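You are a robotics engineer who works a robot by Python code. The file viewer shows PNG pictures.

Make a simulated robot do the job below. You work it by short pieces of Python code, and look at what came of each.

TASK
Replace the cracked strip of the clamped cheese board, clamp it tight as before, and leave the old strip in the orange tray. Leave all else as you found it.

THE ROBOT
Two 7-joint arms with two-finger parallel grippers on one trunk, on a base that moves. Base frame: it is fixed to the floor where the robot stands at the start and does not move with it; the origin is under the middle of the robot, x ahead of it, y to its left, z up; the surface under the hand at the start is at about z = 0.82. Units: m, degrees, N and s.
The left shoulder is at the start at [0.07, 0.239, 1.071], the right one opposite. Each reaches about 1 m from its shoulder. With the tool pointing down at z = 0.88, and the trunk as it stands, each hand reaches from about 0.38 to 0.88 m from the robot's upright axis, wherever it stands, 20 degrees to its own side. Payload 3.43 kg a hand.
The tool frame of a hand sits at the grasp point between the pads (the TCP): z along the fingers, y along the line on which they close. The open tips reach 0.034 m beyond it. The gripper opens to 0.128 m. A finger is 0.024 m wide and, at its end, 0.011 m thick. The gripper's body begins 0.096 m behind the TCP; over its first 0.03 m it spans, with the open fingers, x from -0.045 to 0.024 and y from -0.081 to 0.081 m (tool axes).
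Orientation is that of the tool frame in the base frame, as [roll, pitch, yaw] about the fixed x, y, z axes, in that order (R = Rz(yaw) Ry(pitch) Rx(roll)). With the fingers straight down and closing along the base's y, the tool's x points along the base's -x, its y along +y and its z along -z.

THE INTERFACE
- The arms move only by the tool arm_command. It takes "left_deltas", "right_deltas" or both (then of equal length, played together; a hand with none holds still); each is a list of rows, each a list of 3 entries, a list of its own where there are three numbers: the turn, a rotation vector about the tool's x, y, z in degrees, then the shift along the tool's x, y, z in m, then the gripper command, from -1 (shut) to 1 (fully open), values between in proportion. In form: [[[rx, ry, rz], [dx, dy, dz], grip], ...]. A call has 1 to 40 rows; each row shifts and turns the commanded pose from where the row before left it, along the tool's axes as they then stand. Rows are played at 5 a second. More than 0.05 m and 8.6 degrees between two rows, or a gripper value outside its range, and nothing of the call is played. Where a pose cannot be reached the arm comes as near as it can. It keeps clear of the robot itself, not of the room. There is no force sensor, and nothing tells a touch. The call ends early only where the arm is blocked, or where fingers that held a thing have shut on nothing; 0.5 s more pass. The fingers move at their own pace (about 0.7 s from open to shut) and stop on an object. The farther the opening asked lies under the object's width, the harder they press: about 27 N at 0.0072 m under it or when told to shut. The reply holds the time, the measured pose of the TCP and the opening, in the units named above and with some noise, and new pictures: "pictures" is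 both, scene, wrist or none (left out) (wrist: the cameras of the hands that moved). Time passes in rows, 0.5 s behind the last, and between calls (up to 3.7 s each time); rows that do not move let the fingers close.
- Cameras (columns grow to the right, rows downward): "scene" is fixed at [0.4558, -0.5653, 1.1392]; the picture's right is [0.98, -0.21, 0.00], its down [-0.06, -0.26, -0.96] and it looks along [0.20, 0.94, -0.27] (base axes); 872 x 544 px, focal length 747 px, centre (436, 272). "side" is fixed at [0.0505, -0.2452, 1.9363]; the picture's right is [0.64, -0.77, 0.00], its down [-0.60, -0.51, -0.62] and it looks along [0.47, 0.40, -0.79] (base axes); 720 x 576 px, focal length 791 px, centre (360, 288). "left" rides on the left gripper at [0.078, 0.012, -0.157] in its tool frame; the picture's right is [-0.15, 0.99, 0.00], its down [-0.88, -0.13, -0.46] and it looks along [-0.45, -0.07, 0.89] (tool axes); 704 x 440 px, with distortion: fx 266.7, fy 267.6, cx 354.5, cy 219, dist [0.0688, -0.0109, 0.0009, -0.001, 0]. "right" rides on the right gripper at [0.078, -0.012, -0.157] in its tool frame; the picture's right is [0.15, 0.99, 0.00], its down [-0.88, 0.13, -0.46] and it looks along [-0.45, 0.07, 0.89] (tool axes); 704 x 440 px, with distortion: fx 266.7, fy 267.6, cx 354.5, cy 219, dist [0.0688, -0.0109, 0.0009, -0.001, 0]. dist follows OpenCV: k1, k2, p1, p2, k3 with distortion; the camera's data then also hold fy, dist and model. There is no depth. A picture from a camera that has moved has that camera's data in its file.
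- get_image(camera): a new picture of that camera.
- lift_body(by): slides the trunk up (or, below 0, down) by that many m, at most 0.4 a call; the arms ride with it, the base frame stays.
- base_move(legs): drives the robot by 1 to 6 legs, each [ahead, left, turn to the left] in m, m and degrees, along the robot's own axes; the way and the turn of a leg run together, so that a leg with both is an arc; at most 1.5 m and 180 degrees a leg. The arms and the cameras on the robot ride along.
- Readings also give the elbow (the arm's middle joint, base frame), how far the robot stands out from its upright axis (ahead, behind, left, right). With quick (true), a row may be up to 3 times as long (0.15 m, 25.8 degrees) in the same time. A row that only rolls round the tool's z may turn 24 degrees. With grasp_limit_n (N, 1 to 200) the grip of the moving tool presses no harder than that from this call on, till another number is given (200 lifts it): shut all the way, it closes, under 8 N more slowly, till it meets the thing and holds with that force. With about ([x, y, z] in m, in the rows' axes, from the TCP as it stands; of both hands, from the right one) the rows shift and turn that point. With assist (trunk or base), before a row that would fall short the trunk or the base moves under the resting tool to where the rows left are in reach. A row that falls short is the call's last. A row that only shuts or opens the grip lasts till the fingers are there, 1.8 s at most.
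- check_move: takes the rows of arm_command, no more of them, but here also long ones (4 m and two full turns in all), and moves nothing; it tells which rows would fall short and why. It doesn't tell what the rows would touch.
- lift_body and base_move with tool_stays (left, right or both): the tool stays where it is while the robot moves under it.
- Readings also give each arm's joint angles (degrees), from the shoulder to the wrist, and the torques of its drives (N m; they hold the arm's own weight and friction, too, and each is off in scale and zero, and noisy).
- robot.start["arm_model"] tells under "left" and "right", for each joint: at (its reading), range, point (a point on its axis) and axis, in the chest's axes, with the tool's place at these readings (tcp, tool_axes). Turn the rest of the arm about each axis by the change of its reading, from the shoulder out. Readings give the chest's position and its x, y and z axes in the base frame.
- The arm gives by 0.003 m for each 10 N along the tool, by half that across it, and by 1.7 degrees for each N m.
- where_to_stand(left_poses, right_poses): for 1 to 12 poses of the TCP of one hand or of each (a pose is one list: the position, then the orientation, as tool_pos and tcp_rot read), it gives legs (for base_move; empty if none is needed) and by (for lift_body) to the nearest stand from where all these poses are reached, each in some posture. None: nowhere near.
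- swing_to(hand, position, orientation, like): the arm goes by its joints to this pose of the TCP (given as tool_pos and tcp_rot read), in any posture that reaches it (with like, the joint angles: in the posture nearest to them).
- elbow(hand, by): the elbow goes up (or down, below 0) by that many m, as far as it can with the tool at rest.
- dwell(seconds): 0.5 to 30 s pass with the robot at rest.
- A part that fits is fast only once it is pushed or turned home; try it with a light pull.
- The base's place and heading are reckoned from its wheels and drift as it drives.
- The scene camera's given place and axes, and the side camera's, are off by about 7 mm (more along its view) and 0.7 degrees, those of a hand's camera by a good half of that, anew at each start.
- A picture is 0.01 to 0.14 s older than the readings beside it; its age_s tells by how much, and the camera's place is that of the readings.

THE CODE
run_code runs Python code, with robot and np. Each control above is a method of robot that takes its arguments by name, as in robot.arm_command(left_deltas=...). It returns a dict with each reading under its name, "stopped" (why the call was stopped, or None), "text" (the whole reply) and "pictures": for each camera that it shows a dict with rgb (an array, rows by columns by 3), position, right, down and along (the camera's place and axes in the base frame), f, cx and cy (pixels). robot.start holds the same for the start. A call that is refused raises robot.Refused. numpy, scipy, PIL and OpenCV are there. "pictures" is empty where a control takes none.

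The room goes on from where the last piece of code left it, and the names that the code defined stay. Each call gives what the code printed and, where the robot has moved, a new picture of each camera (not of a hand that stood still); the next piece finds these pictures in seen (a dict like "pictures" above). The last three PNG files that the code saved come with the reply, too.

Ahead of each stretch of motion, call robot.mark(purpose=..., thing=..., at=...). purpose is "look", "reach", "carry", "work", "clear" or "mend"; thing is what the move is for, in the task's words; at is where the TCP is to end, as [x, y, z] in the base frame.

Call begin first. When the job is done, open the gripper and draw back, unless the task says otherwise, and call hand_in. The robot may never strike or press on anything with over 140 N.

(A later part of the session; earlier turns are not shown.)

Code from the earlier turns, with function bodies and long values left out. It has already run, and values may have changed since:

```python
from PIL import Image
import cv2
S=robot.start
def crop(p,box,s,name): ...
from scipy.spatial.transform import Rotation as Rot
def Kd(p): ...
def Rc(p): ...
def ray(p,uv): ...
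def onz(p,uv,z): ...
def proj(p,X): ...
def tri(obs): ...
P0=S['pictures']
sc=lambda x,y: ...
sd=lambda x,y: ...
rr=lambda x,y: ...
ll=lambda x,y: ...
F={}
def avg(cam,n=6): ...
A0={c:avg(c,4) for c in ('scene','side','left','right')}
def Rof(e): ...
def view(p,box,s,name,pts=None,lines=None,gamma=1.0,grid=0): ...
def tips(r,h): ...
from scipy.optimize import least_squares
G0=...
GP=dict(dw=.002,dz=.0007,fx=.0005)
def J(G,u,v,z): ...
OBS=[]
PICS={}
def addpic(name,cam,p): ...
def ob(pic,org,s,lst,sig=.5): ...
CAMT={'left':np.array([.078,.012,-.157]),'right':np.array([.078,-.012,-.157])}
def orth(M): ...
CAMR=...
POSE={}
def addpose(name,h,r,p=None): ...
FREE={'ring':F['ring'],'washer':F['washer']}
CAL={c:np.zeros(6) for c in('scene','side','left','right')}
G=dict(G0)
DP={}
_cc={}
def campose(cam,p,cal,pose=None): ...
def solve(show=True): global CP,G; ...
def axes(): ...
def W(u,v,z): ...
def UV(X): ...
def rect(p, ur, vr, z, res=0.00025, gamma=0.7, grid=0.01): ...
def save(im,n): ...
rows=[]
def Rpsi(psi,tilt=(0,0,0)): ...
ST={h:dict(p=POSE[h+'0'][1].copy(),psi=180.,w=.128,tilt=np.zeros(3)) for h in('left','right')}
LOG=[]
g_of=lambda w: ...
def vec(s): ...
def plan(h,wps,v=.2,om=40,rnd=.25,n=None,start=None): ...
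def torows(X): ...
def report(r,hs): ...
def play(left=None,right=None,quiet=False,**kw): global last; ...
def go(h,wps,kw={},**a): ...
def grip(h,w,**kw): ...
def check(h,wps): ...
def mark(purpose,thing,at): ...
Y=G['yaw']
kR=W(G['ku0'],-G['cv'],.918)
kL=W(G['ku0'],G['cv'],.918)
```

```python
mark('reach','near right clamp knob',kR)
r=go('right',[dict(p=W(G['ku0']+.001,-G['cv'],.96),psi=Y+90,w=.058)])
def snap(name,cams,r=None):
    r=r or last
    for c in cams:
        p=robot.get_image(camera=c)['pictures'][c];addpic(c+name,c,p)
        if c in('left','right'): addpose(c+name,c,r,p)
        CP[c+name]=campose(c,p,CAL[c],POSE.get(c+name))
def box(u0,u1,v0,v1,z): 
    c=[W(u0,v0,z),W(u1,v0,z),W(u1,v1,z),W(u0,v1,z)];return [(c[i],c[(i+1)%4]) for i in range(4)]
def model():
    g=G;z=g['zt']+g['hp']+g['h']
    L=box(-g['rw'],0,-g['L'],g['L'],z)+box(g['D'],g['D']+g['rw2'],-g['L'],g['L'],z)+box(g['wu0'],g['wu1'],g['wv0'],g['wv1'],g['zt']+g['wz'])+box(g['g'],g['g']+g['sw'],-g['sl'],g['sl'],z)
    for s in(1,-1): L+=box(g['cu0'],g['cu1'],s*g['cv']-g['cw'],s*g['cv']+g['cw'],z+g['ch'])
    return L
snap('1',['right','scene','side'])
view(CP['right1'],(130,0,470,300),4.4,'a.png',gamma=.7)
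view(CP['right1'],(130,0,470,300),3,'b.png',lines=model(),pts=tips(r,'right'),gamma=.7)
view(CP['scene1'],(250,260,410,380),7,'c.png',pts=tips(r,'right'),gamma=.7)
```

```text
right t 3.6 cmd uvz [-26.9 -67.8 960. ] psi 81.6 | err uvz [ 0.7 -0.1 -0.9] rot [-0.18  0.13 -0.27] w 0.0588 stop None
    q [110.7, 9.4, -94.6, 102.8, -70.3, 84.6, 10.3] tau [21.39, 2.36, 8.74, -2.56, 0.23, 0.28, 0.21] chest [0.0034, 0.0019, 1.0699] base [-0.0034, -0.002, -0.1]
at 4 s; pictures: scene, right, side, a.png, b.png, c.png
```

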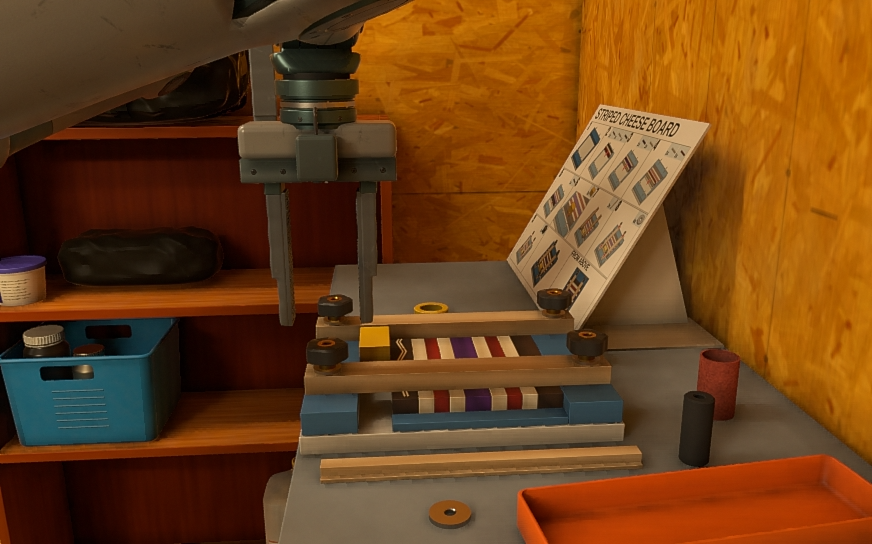

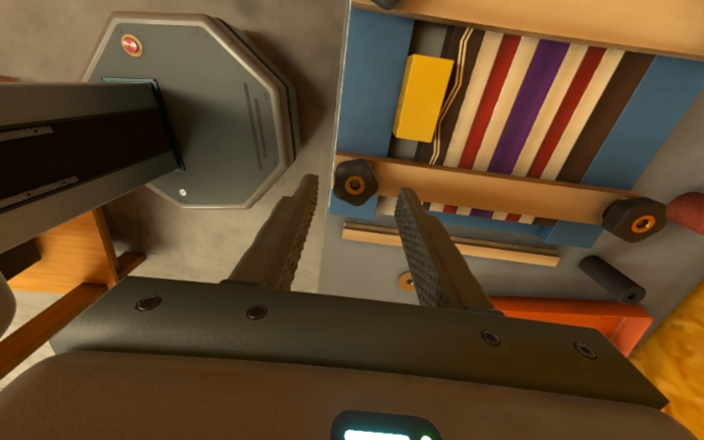

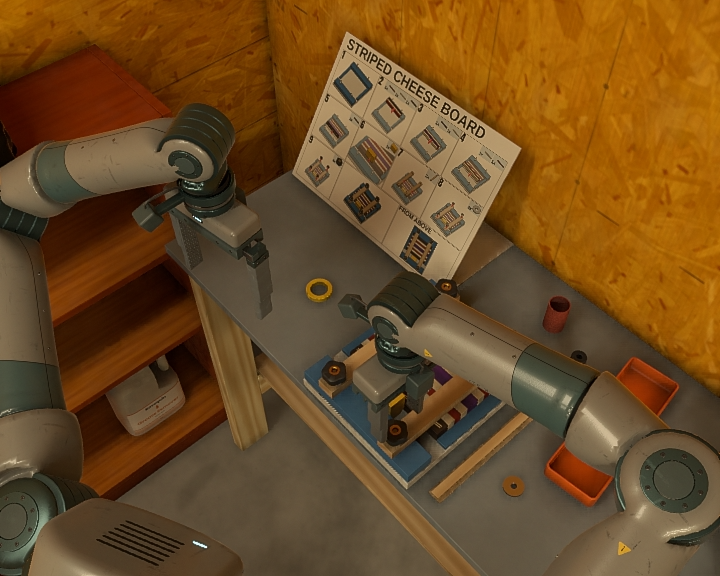

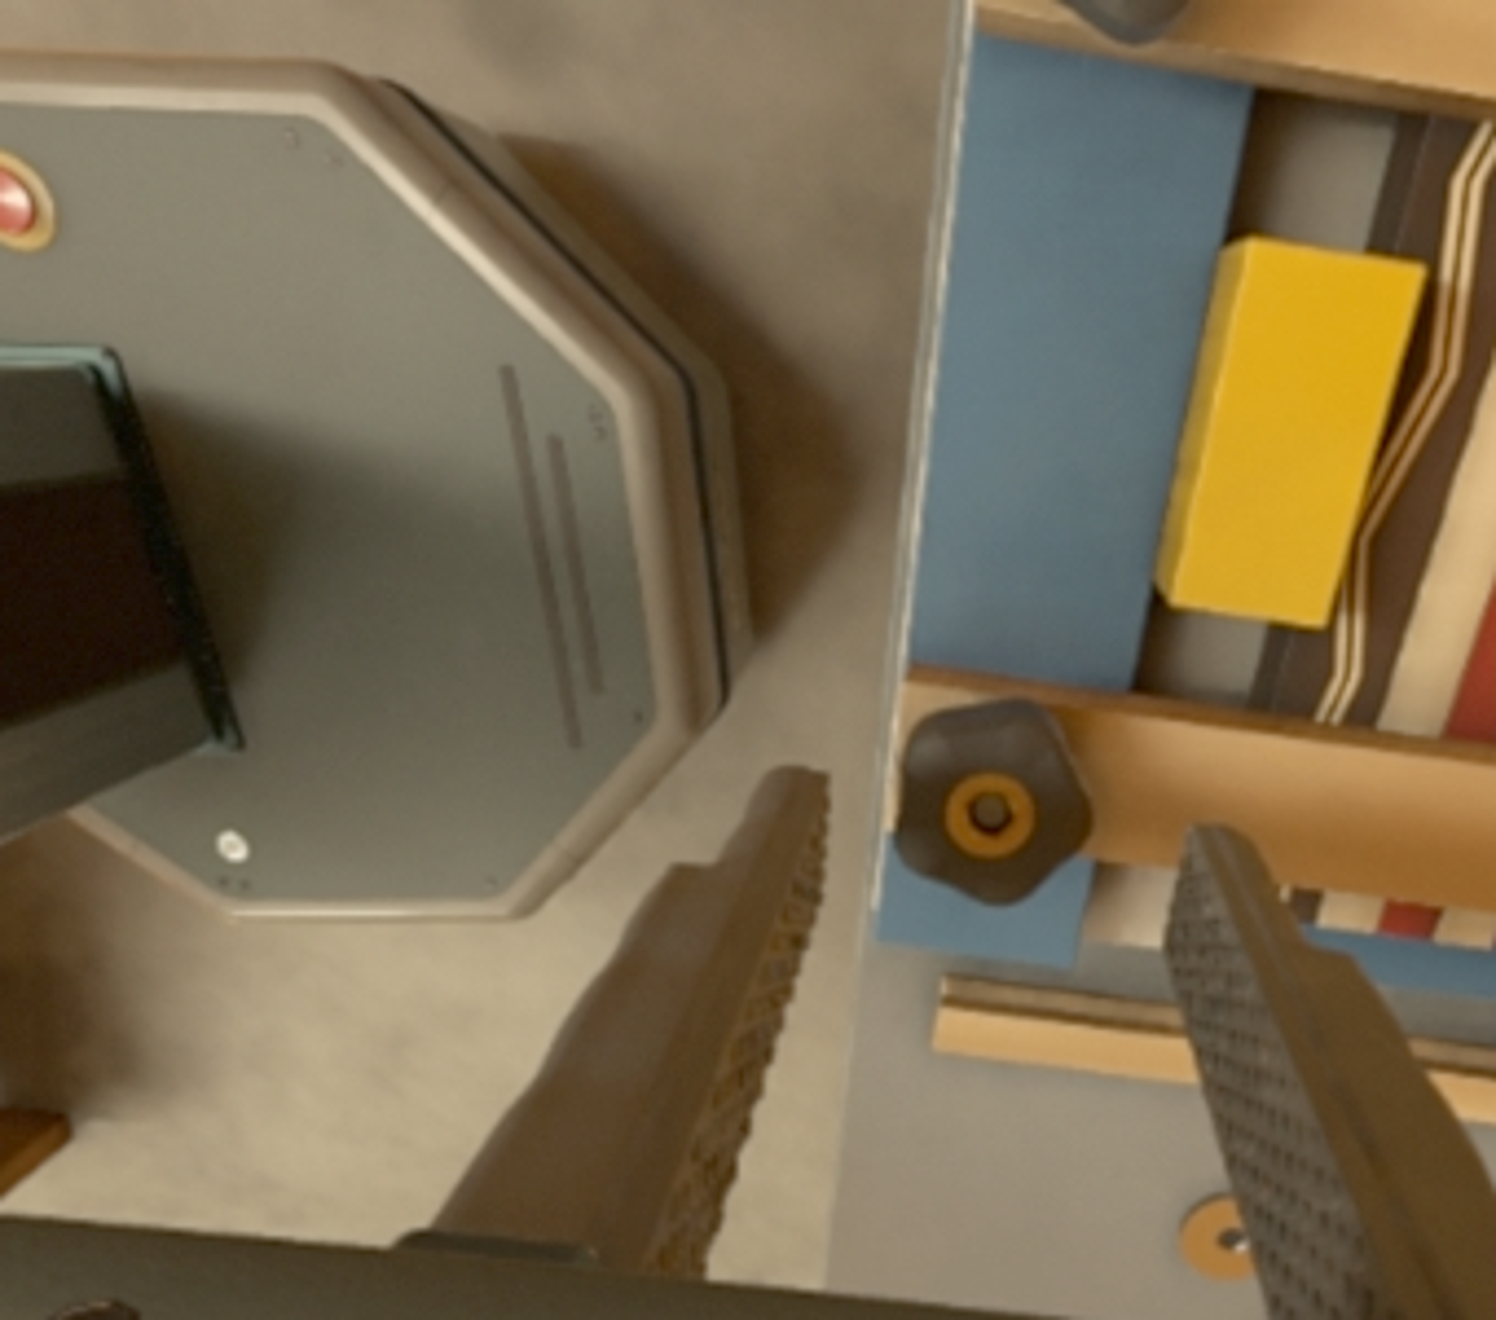

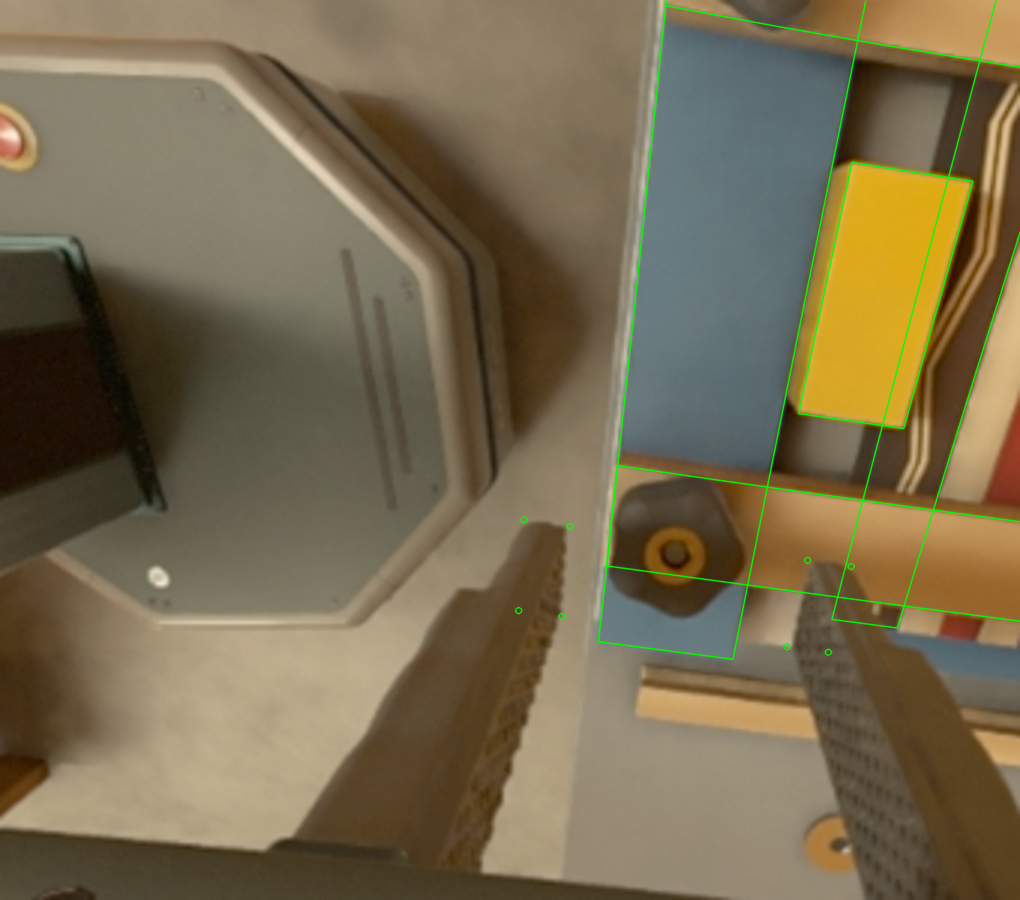

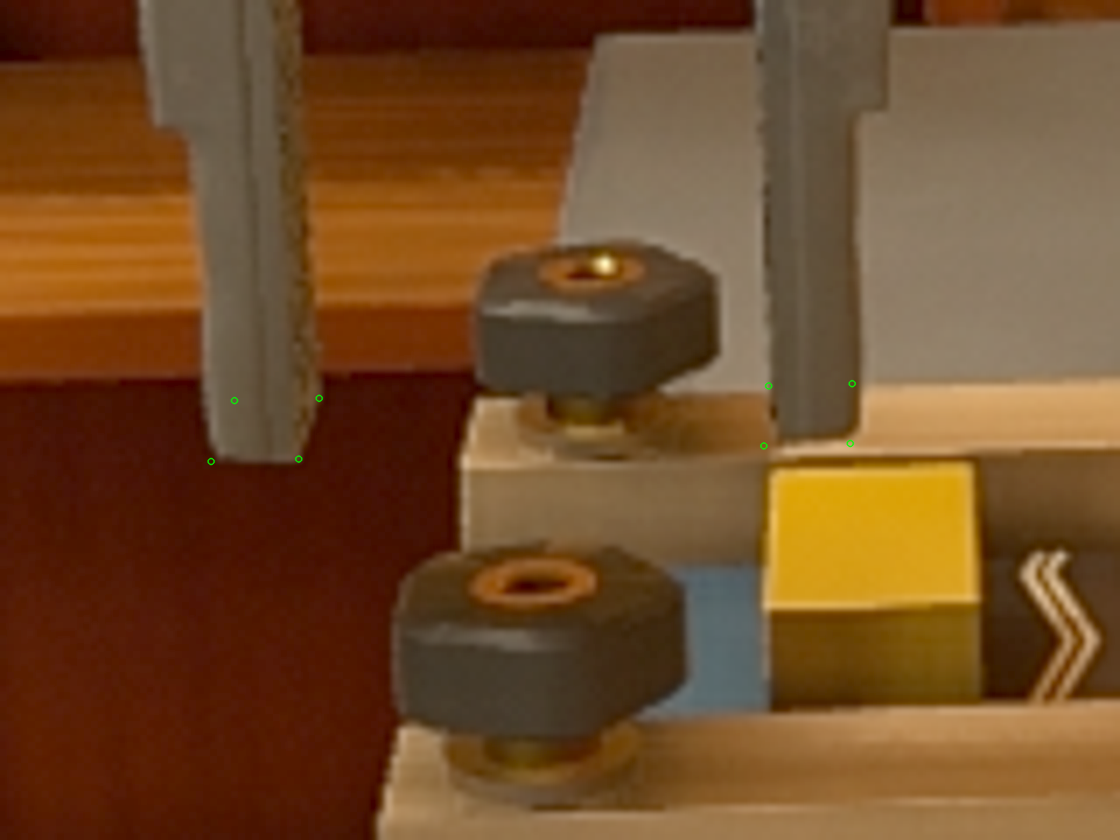

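```python
ob('right1',(130,0),4.4,[('ku0,-cv,kz',990,815),('wu0,wv1,wz',1251,238),('wu1,wv1,wz',1427,264),('wu0,wv0,wz',1171,605),('wu1,wv0,wz',1327,629),('-rw,-L,hp+h',879,942),('0,-L,hp+h',1076,967),(('right1',-1,1,0),829,772),(('right1',1,1,0),1192,827),(('right1',1,-1,0),1163,945),('F:washer',1233,1238)],.4)
ob('right1',(0,0),1,[('ku1,-cv,kz',644,223)],.8)
ob('scene1',(250,260),7,[(('right1',-1,-1,0),297,462),(('right1',1,-1,0),772,442)],.5)
solve()
Y=G['yaw'];U,V=axes()
def tr(h):  # mean offset of readings from the tracked command
    return np.mean([np.array(r[h+'_tool_pos'])-s[h]['p'] for s,r,_ in LOG],0)
kR=W(G['ku0'],-G['cv'],.9175)
def knobwp(k,psi,psi0,dz=0,ecc=.0012,a0=0):
    a=np.radians(Y+a0+psi-psi0);return dict(p=k+[ecc*np.cos(a),ecc*np.sin(a),dz],psi=psi)
go('right',[knobwp(kR,Y+90,Y+90)],v=.07)
r=grip('right',0)
snap('2',['right','scene'])
view(CP['right2'],(280,100,460,260),6,'a.png',gamma=.7)
view(CP['scene2'],(270,290,410,400),7,'b.png',gamma=.7)
```

```text
x0=531.8(0.4) y0=124.1(0.4) yaw=-8.4(0.1) zt=823.9(10.0) hp=13.9(10.0) h=21.3(0.4) rw=48.2(0.3) L=119.4(0.3) g=31.2(0.5) sw=23.2(0.6) D=187.5(0.7) rw2=48.9(0.5) sl=99.1(0.6) cv=67.8(0.2) cw=15.8(0.3) ch=18.2(0.4) cu0=-47.7(0.4) cu1=235.5(0.8) ku0=-28.1(0.3) ku1=215.9(0.7) kz=79.4(10.0) wv0=-29.1(0.3) wv1=28.9(0.4) wz=59.6(10.0) wu0=0.8(0.3) wu1=30.5(0.4) sh=8.3(0.7) sL=119.8(1.1) su0=30.8(0.4) dw=1.0(0.2) dz=-0.0(0.7) fx=11.5(0.1)
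scene [-0.11 -0.57 -0.52] [  0.1  -3.8 -24.5]
side [ 0.04  0.08 -0.1 ] [ 1.9  5.7 -3. ]
left [-0.08  0.01  0.07] [-0.4  0.6  1. ]
right [ 0.27  0.08 -0.06] [-1.8 -0.3  4.5]
rms 0.36113573472565835 {'ring': array([0.658 , 0.359 , 0.8287]), 'washer': array([ 0.569 , -0.1079,  0.8239])}
right t 6.1 cmd uvz [-26.9 -67.8 917.5] psi 81.6 | err uvz [-1.5 -2.1  0.8] rot [-0.2   0.03 -0.29] w 0.0588 stop None
    q [107.9, 9.3, -97.6, 105.2, -74.0, 81.3, 12.0] tau [21.42, 3.05, 9.44, -1.77, 0.2, 0.29, 0.16] chest [0.0037, 0.0012, 1.0707] base [-0.0034, -0.002, -0.1]
right t 7.0 cmd uvz [-26.9 -67.8 917.5] psi 81.6 | err uvz [-1.3 -2.   0.9] rot [-0.2   0.03 -0.29] w 0.0364 stop None
    q [107.9, 9.3, -97.6, 105.1, -74.0, 81.3, 12.0] tau [21.11, 2.78, 9.72, -1.49, 0.37, 0.0, 0.09] chest [0.0038, 0.0012, 1.0707] base [-0.0034, -0.002, -0.1]
at 7 s; pictures: scene, right, side, a.png, b.png
```

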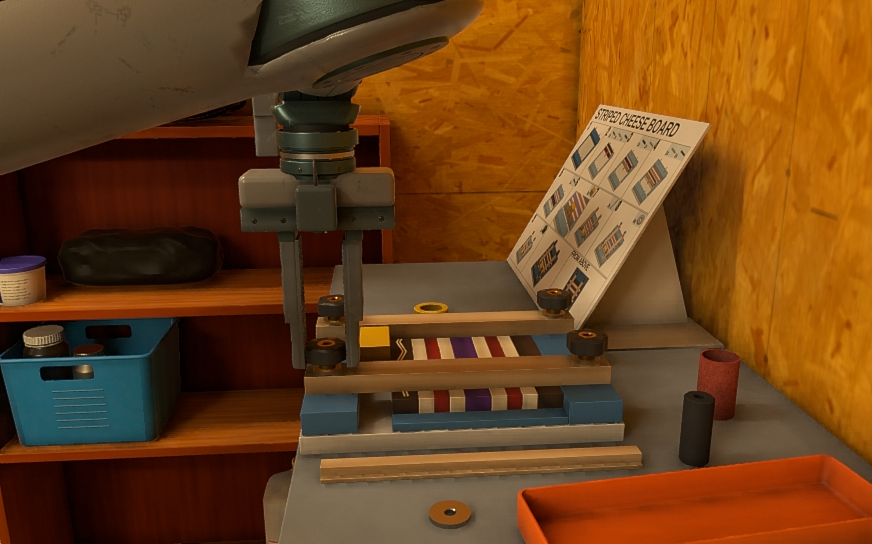

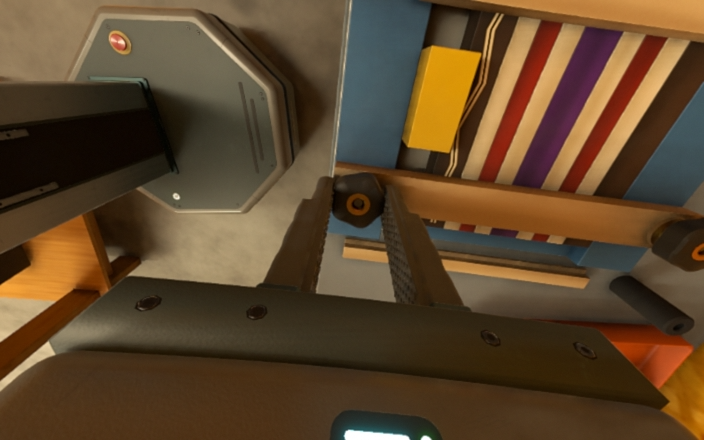

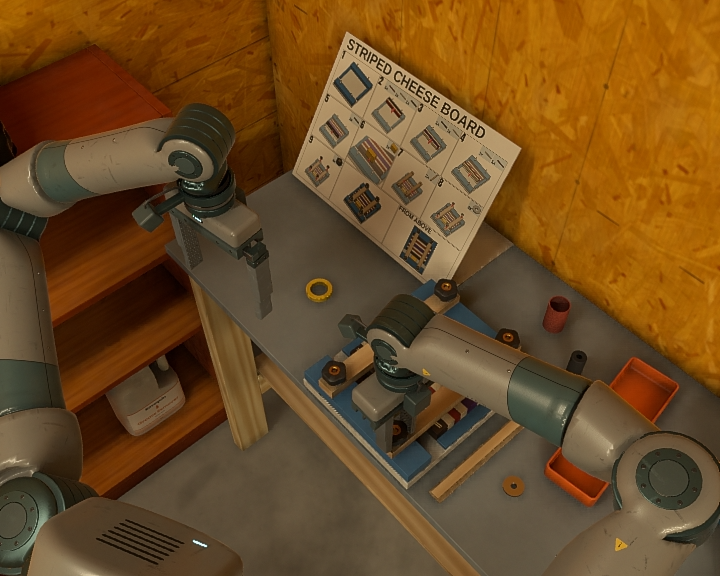

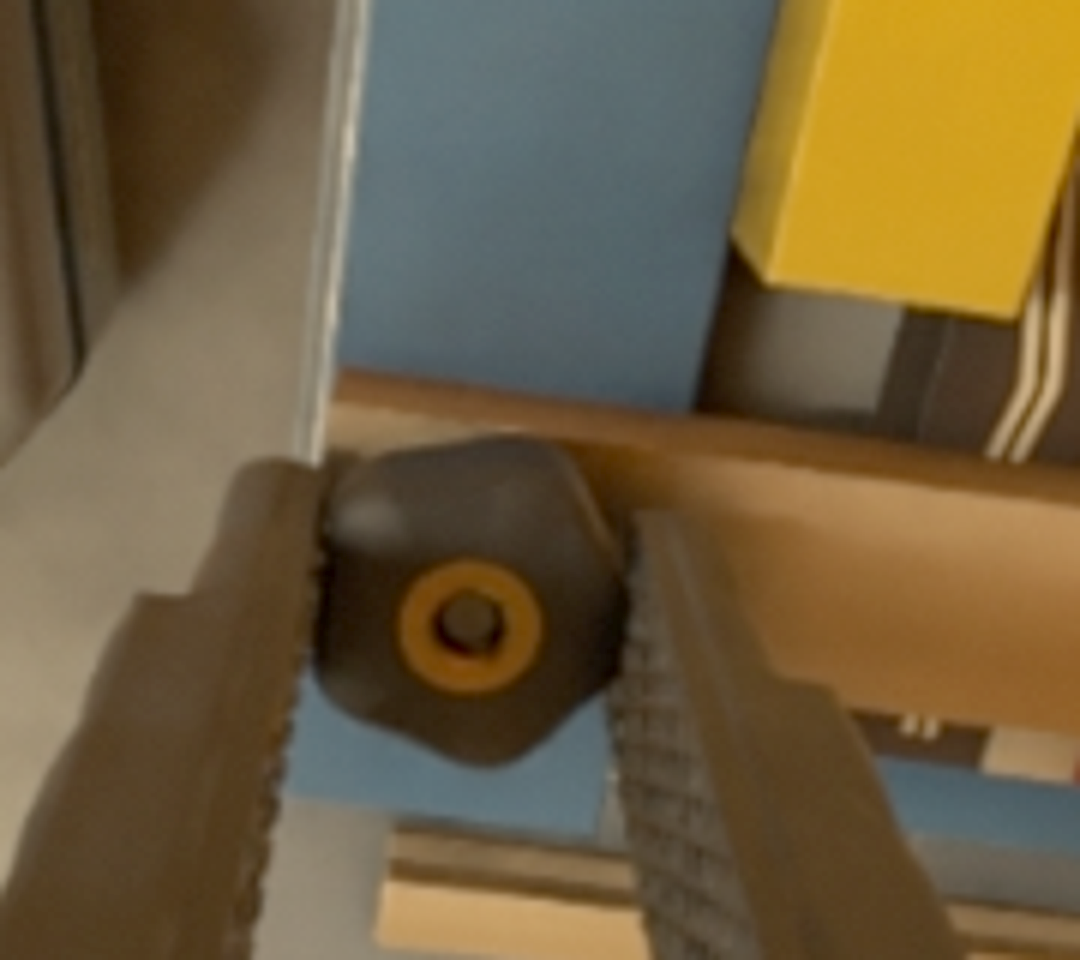

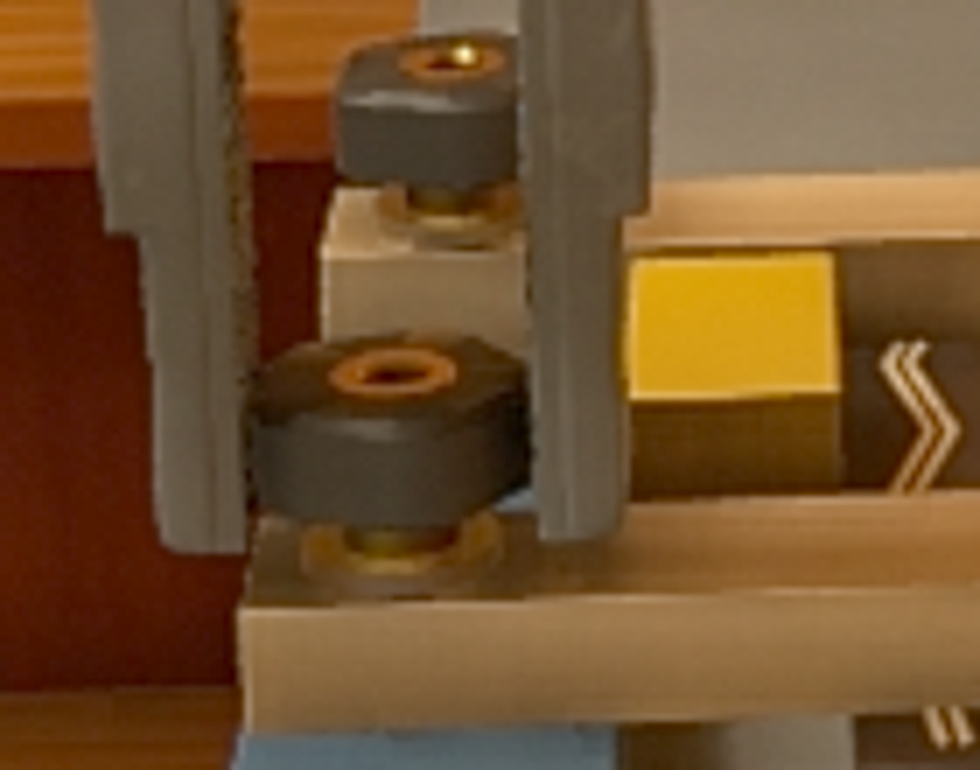

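```python
def handfrom(name,h):
    p=PICS[name]['p'];R2=orth(Rc(p).T@CAMR[h]);return UV(p['position']-R2@CAMT[h])*1000
print(handfrom('right1','right'),UV(LOG[0][1]['right_tool_pos'])*1000)
print(handfrom('right2','right'),UV(last['right_tool_pos'])*1000)
def pt(name,org,s,x,y,z): return (UV(onz(CP[name],(org[0]+x/s,org[1]+y/s),z))*1000).round(1)
zk=G['zt']+G['kz'];zw=G['zt']+G['wz']
print(pt('right2',(280,100),6,471,627,zk),pt('right2',(280,100),6,768,284,zw),pt('right2',(280,100),6,1017,320,zw))
ob('right2',(280,100),6,[('ku0,-cv,kz',471,627),('wu0,wv0,wz',768,284),('wu1,wv0,wz',1017,320),(('right2',1,1,0),640,511)],.4)
ob('scene2',(270,290),7,[(('right2',-1,-1,0),245,554),(('right2',1,-1,0),541,541)],.5)
solve();print(DP)
print(last['text'])
```

```text
[-25.3628 -67.3704 960.0436] [-26.3042 -67.9117 959.1   ]
[-28.2758 -69.6948 918.8819] [-28.1477 -69.8015 918.4   ]
[-28.2 -68.3 903.3] [  0.9 -29.6 883.5] [ 30.3 -29.8 883.5]
x0=531.6(0.4) y0=124.0(0.3) yaw=-8.4(0.1) zt=824.1(10.0) hp=13.9(10.0) h=21.3(0.4) rw=48.2(0.3) L=119.4(0.3) g=31.2(0.5) sw=23.2(0.6) D=187.5(0.7) rw2=48.9(0.5) sl=99.1(0.6) cv=67.8(0.2) cw=15.8(0.3) ch=18.2(0.4) cu0=-47.7(0.4) cu1=235.5(0.8) ku0=-28.1(0.3) ku1=215.9(0.7) kz=79.5(10.0) wv0=-29.2(0.3) wv1=28.9(0.3) wz=59.7(10.0) wu0=0.8(0.3) wu1=30.4(0.3) sh=8.3(0.7) sL=119.8(1.1) su0=30.8(0.4) dw=1.0(0.2) dz=-0.0(0.7) fx=11.5(0.1)
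scene [-0.11 -0.56 -0.52] [  0.1  -4.  -24.6]
side [ 0.04  0.08 -0.11] [ 1.9  5.7 -3.1]
left [-0.08  0.04  0.07] [-0.3  0.7  1. ]
right [ 0.27  0.06 -0.06] [-1.9 -0.3  4.4]
rms 0.3587961979830455 {'ring': array([0.6577, 0.3588, 0.829 ]), 'washer': array([ 0.5688, -0.108 ,  0.8242])}
   left0 -rw,L,hp+h [-0.7  1.9]
{'left0': array([-0.    ,  0.0001, -0.0001, -0.0002, -0.0001, -0.    ]), 'right0': array([ 0.0004, -0.0002, -0.0003,  0.0002,  0.0001,  0.0001]), 'right1': array([-0.0001,  0.    , -0.0002, -0.0001, -0.0002,  0.    ]), 'right2': array([ 0.    , -0.0001,  0.0001,  0.0002,  0.0002, -0.0001])}
time: 7.0
left_tool_pos: [0.4544, 0.3347, 1.0868]
left_tcp_rot: [-179.9, -0.1, 180.0]
left_gripper_width: 0.1279
left_joint angles: [111.0, 59.3, -73.2, 116.3, 117.1, -115.1, 64.8]
left_joint torques: [19.69, -4.02, 5.5, -1.95, -0.26, -0.21, 0.08]
left_elbow: [0.2935, 0.5937, 1.167]
right_tool_pos: [0.4937, 0.0592, 0.9184]
right_tcp_rot: [-180.0, 0.2, 81.3]
right_gripper_width: 0.0364
right_joint angles: [107.9, 9.3, -97.6, 105.1, -74.0, 81.3, 12.0]
right_joint torques: [21.11, 2.78, 9.72, -1.49, 0.37, 0.0, 0.09]
right_elbow: [0.4811, -0.2761, 1.2009]
right joints allow a turn about the tool's z of: [200.0, -180.0]
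trunk travel left (down, up): [-0.551, 0.389]
robot x, y, heading: [-0.0034, -0.002, -0.1]
stands out: [0.571, 0.299, 0.673, 0.338]
chest position: [0.0038, 0.0012, 1.0707]
chest axes: [[1.0, -0.0001, -0.004], [0.0, 1.0, -0.0015], [0.004, 0.0015, 1.0]]
at 7 s; pictures: none, as the robot has not moved
```

```python
mark('work','near right clamp knob',kR)
kR=W(G['ku0'],-G['cv']+.0007,.9175)
r=go('right',[knobwp(kR,Y+120,Y+90)],om=35,rnd=.15)
snap('3',['right','scene','side'])
view(CP['right3'],(280,60,560,300),4,'a.png',gamma=.7,lines=model())
```

```text
right t 8.7 cmd uvz [-27.  -66.5 917.5] psi 111.6 | err uvz [-0.7 -3.2  0.9] rot [-0.22  0.02 -0.09] w 0.0364 stop None
    q [105.4, 9.4, -94.7, 104.9, -76.0, 84.4, -17.3] tau [19.68, -0.14, 9.6, -1.91, 0.07, -0.63, 0.09] chest [0.0035, 0.0007, 1.0707] base [-0.0034, -0.002, -0.1]
at 9 s; pictures: scene, right, side, a.png
```

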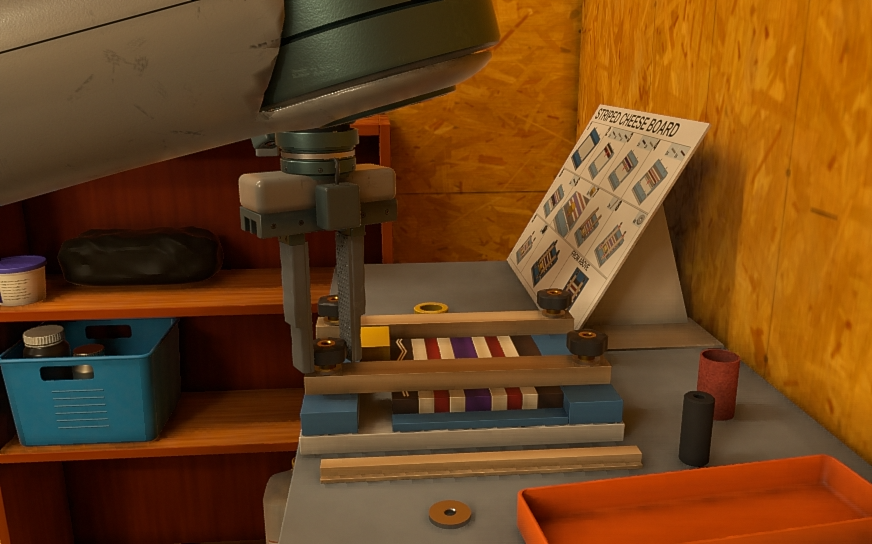

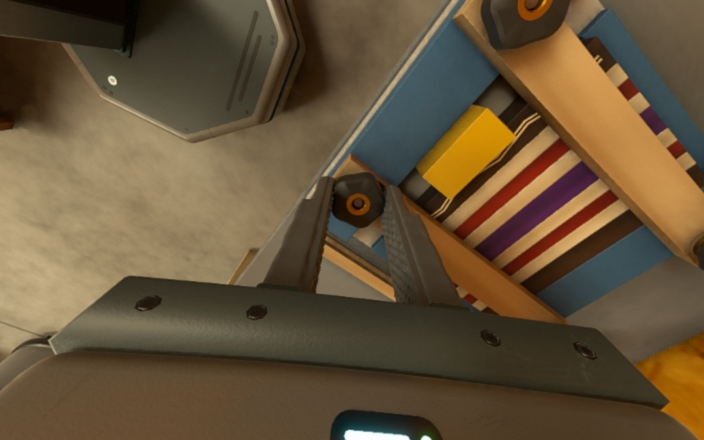

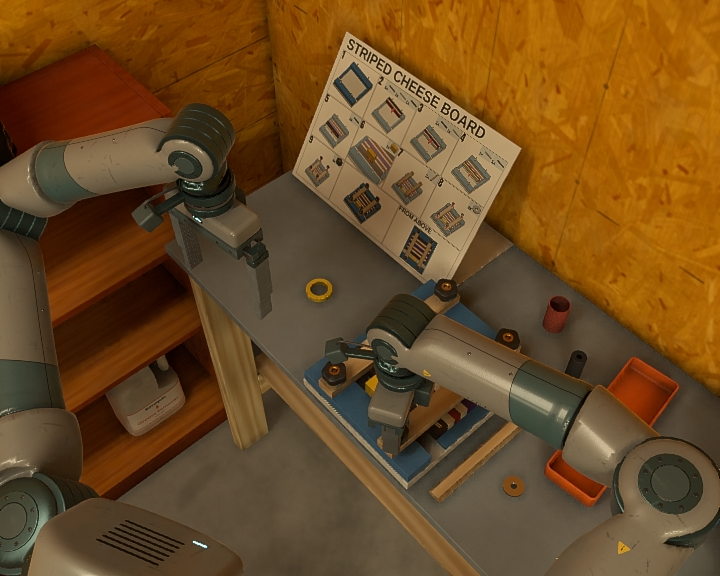

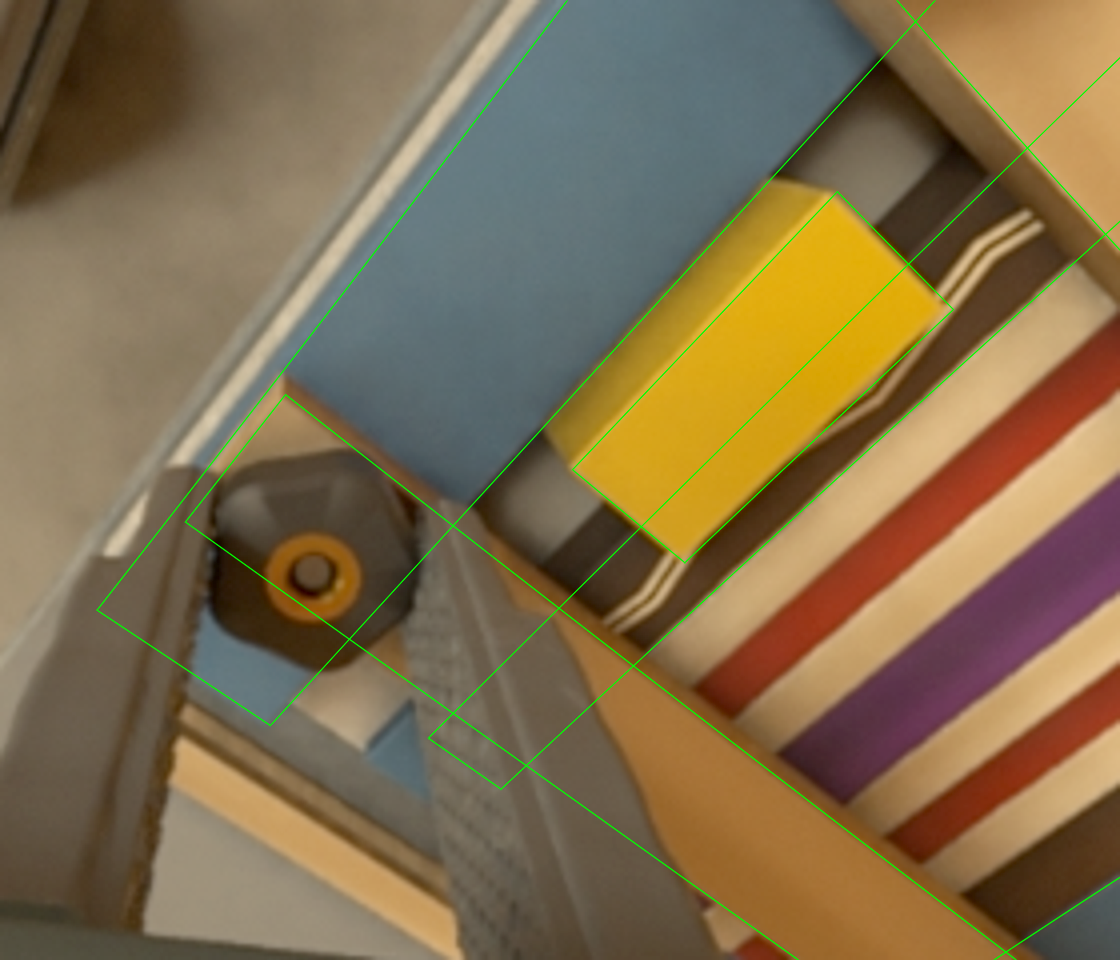

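```python
kR=W(G['ku0'],-G['cv']+.001,.9175)
r=go('right',[knobwp(kR,Y+90+a,Y+90,dz=.001*a/180,ecc=.0017,a0=-80) for a in range(50,171,20)],om=40,rnd=.15)
snap('4',['right','scene','side'])
view(CP['right4'],(130,0,470,300),4,'a.png',gamma=.7)
view(CP['scene4'],(270,290,410,400),7,'b.png',gamma=.7)
```

```text
right t 13.1 cmd uvz [-28.1 -65.1 918.4] psi 251.6 | err uvz [ 0.4 -0.6 -0.3] rot [ 0.09 -0.35 -0.09] w 0.0364 stop None
    q [97.7, 9.4, -85.2, 105.3, -81.7, 93.6, -154.9] tau [20.25, -0.62, 9.98, 0.83, 2.91, 0.13, 0.15] chest [0.005, 0.0015, 1.0708] base [-0.0033, -0.002, -0.1]
at 13 s; pictures: scene, right, side, a.png, b.png
```

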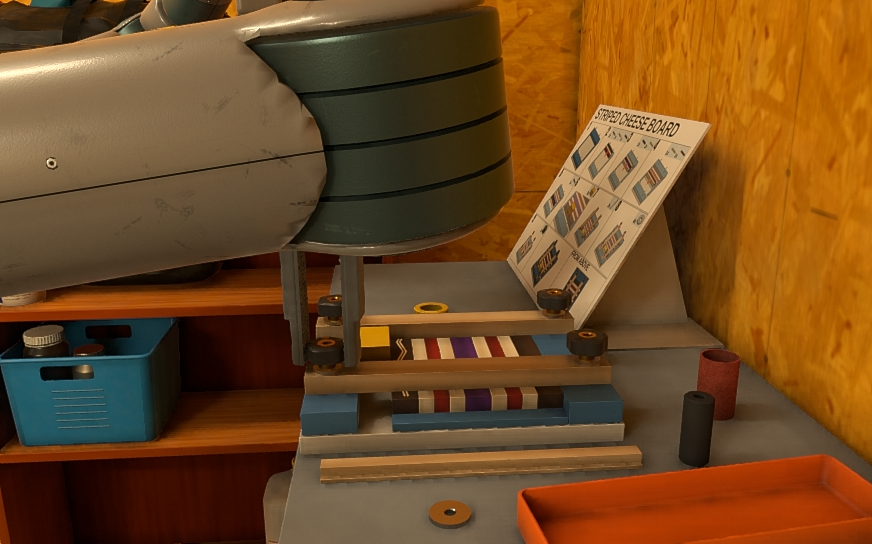

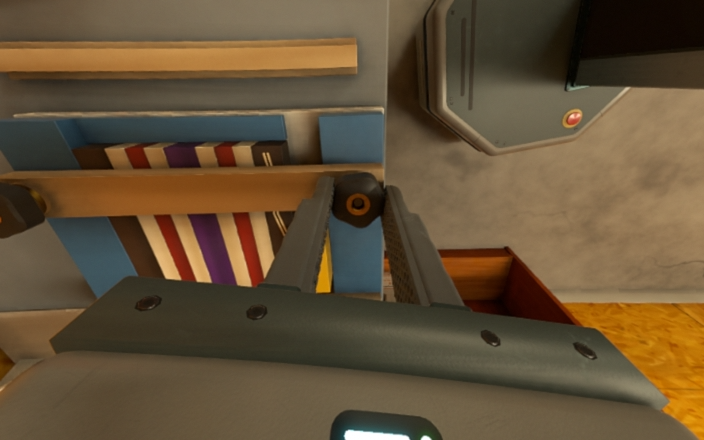

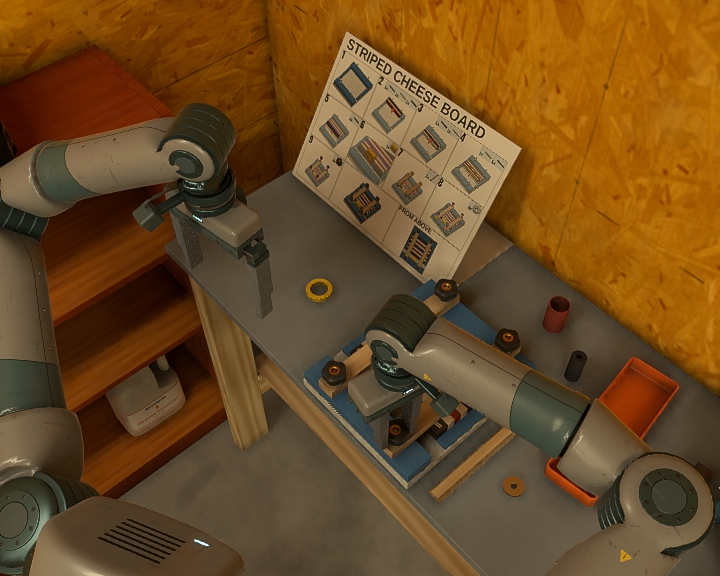

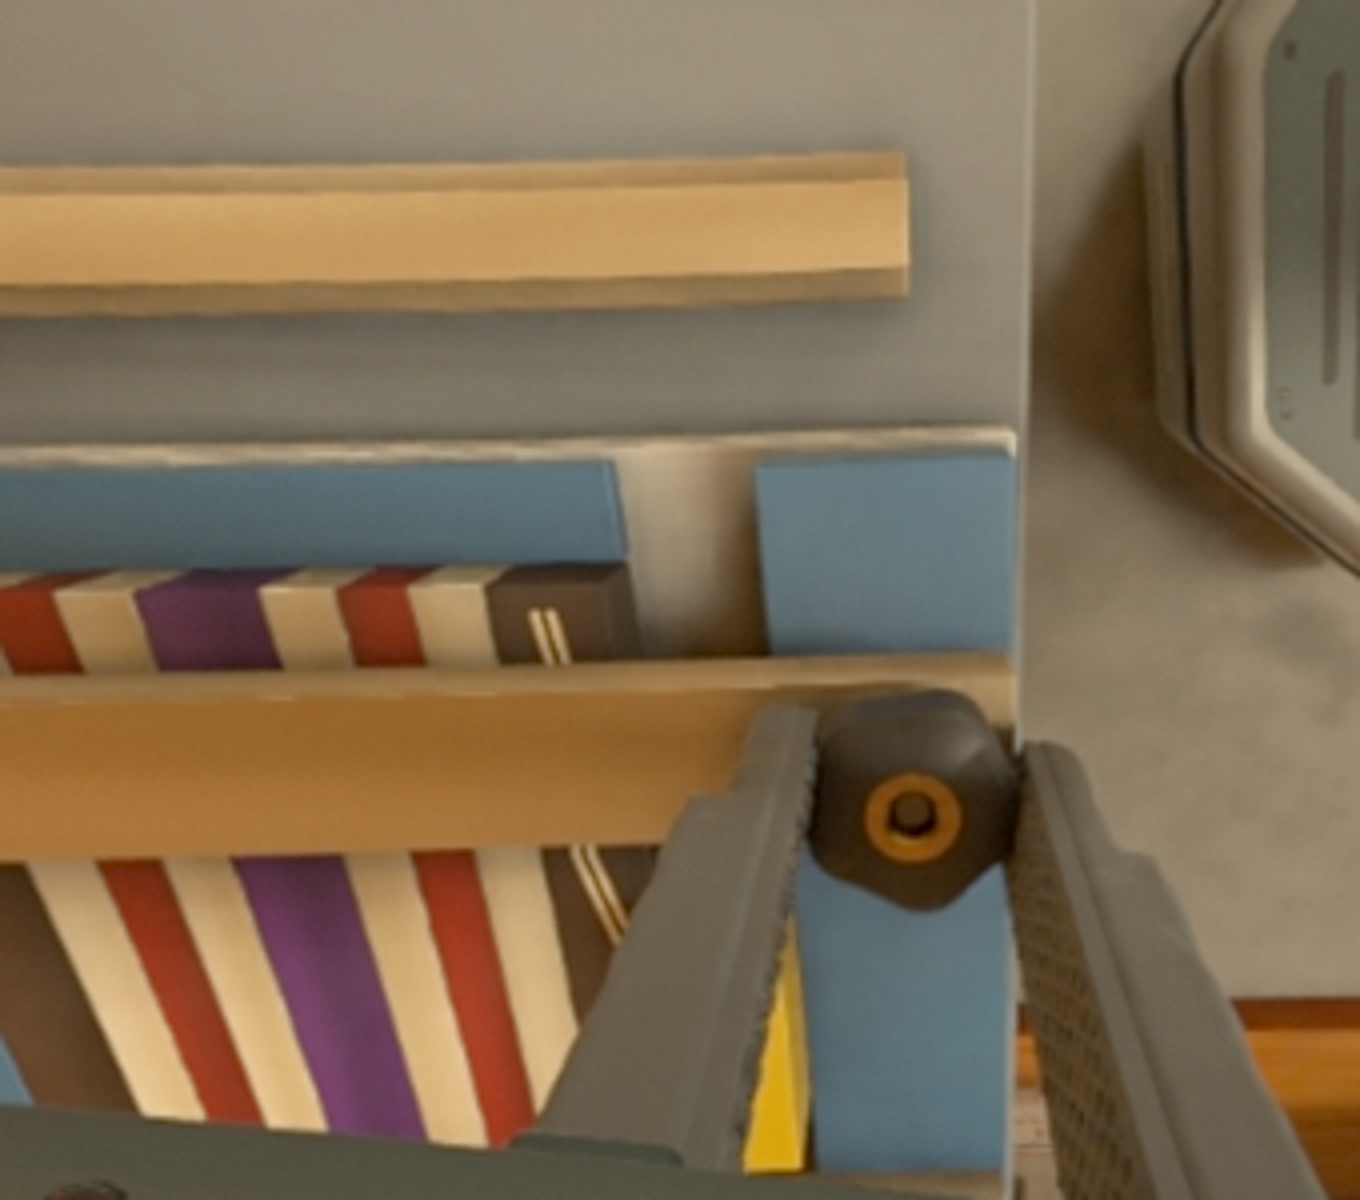

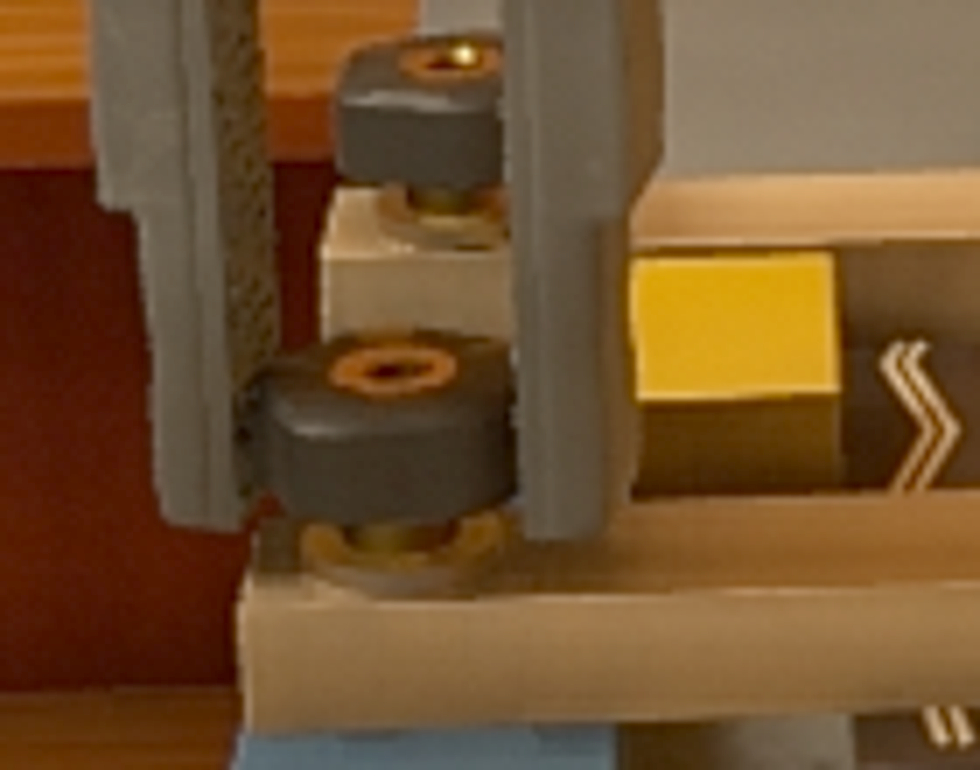

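```python
ob('right3',(280,60),4,[('wu0,wv0,wz',573,468),('wu1,wv0,wz',683,563),('wu0,wv1,wz',835,193),('wu1,wv1,wz',950,310)],.4)
ob('right3',(0,0),1,[('g,sl,hp+h',597,37.5),('0,L,hp+h',607,10)],1)
ob('right4',(130,0),4,[('ku0,-cv,kz+.0006',914,818),('0,-L,hp+h',755,468),('-rw,-L,hp+h',1015,461),('su0,-sL,hp+sh',609,462),('g,-sl,hp+h',606,583),('g+sw,-sl,hp+h',484,586)],.4)
ob('right4',(0,0),1,[('D,-L,hp+h',55.5,120)],.8)
solve();Y=G['yaw'];U,V=axes()
psiR_loose=ST['right']['psi']
sb=W(.04,-.27,.99)
mark('clear','near right clamp knob',sb)
go('right',[dict(w=.055,t=.3),dict(t=.3),dict(p=ST['right']['p']+[0,0,.04],v=.1)],rnd=.1,quiet=True)
kL=W(G['ku0'],G['cv'],.9175)
mark('reach','near left clamp knob',kL)
XR=plan('right',[dict(p=sb,psi=Y+175,w=.03)])
XL=plan('left',[dict(t=.4),dict(p=W(G['ku0']+.001,G['cv'],.96),psi=Y+90,w=.058)])
r=play(left=XL,right=XR)
snap('5',['left','right','scene','side'])
view(CP['left5'],(280,60,560,300),5,'a.png',gamma=.7)
view(CP['left5'],(280,60,560,300),3,'b.png',gamma=.7,lines=model(),pts=[W(G['ku0'],G['cv'],G['zt']+G['kz'])])
```

```text
x0=531.9(0.3) y0=124.1(0.3) yaw=-8.5(0.1) zt=824.0(10.0) hp=13.9(10.0) h=21.5(0.3) rw=48.4(0.3) L=119.3(0.3) g=30.9(0.3) sw=23.5(0.4) D=187.2(0.7) rw2=48.9(0.5) sl=99.3(0.3) cv=67.8(0.2) cw=15.8(0.3) ch=18.1(0.3) cu0=-47.9(0.3) cu1=235.2(0.7) ku0=-28.2(0.3) ku1=215.7(0.6) kz=79.5(10.0) wv0=-29.1(0.2) wv1=28.9(0.3) wz=59.6(10.0) wu0=0.6(0.3) wu1=30.2(0.3) sh=8.1(0.6) sL=119.5(0.4) su0=30.4(0.3) dw=1.1(0.2) dz=-0.0(0.7) fx=11.5(0.1)
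scene [-0.1  -0.6  -0.53] [ -0.4  -4.  -24.4]
side [ 0.04  0.06 -0.13] [ 1.6  5.7 -2.9]
left [-0.08  0.01  0.06] [-0.4  0.7  0.8]
right [ 0.25  0.11 -0.04] [-1.8 -0.2  4.1]
rms 3.105409922311088 {'ring': array([0.658 , 0.3589, 0.8288]), 'washer': array([ 0.5688, -0.1079,  0.8241])}
   left0 -rw,L,hp+h [-0.7  2. ]
   right3 0,L,hp+h [ -3.  -47.1]
Traceback (most recent call last):
  File "code14", line 10, in <module>
    go('right',[dict(w=.055,t=.3),dict(t=.3),dict(p=ST['right']['p']+[0,0,.04],v=.1)],rnd=.1,quiet=True)
    ~~^^^^^^^^^^^^^^^^^^^^^^^^^^^^^^^^^^^^^^^^^^^^^^^^^^^^^^^^^^^^^^^^^^^^^^^^^^^^^^^^^^^^^^^^^^^^^^^^^^
  File "code8", line 43, in go
    def go(h,wps,kw={},**a): return play(**{h:plan(h,wps,**a)},**kw)
                                              ~~~~^^^^^^^^^^^
TypeError: plan() got an unexpected keyword argument 'quiet'
at 13 s; pictures: none, as the robot has not moved
```

```python
OBS[:]=[o for o in OBS if not(o[0]=='right3' and o[2]=='0,L,hp+h')]
go('right',[dict(w=.055,t=.3),dict(t=.3),dict(p=ST['right']['p']+[0,0,.04],v=.1)],rnd=.1)
kL=W(G['ku0'],G['cv'],.9175)
mark('reach','near left clamp knob',kL)
XR=plan('right',[dict(p=sb,psi=Y+175,w=.03)])
XL=plan('left',[dict(t=.4),dict(p=W(G['ku0']+.001,G['cv'],.96),psi=Y+90,w=.058)])
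r=play(left=XL,right=XR)
snap('5',['left','right','scene','side'])
view(CP['left5'],(280,60,560,300),5,'a.png',gamma=.7)
view(CP['left5'],(280,60,560,300),3,'b.png',gamma=.7,lines=model(),pts=[W(G['ku0'],G['cv'],G['zt']+G['kz'])])
```

```text
right t 15.5 cmd uvz [-28.3 -65.2 958.4] psi 251.6 | err uvz [-1.5 -1.5  1.7] rot [ 0.03 -0.22  0.01] w 0.0556 stop None
    q [101.4, 9.2, -83.4, 103.8, -77.4, 95.3, -155.8] tau [21.87, 1.31, 9.33, -1.66, 0.19, 0.24, 0.2] chest [0.0039, 0.0018, 1.0693] base [-0.0034, -0.002, -0.1]
left t 20.0 cmd uvz [-27.2  67.8 960. ] psi 81.5 | err uvz [-1.   0.1 -0.7] rot [0.34 0.25 0.05] w 0.0591 stop None
    q [101.2, 43.2, -83.6, 117.6, 103.6, -98.7, -22.5] tau [25.78, -0.77, 7.46, -0.63, -0.23, -0.07, -0.03] chest [0.0043, 0.0002, 1.0701] base [-0.0034, -0.002, -0.1]
right t 20.0 cmd uvz [  40. -270.  990.] psi 166.5 | err uvz [-0.2 -1.3  0.4] rot [ 0.34  0.12 -0.05] w 0.0316 stop None
    q [108.1, 36.5, -88.8, 111.5, -72.0, 95.4, -90.4] tau [19.73, -1.86, 8.57, -2.33, 0.08, 0.19, 0.21] chest [0.0043, 0.0002, 1.0701] base [-0.0034, -0.002, -0.1]
at 20 s; pictures: scene, right, left, side, a.png, b.png
```

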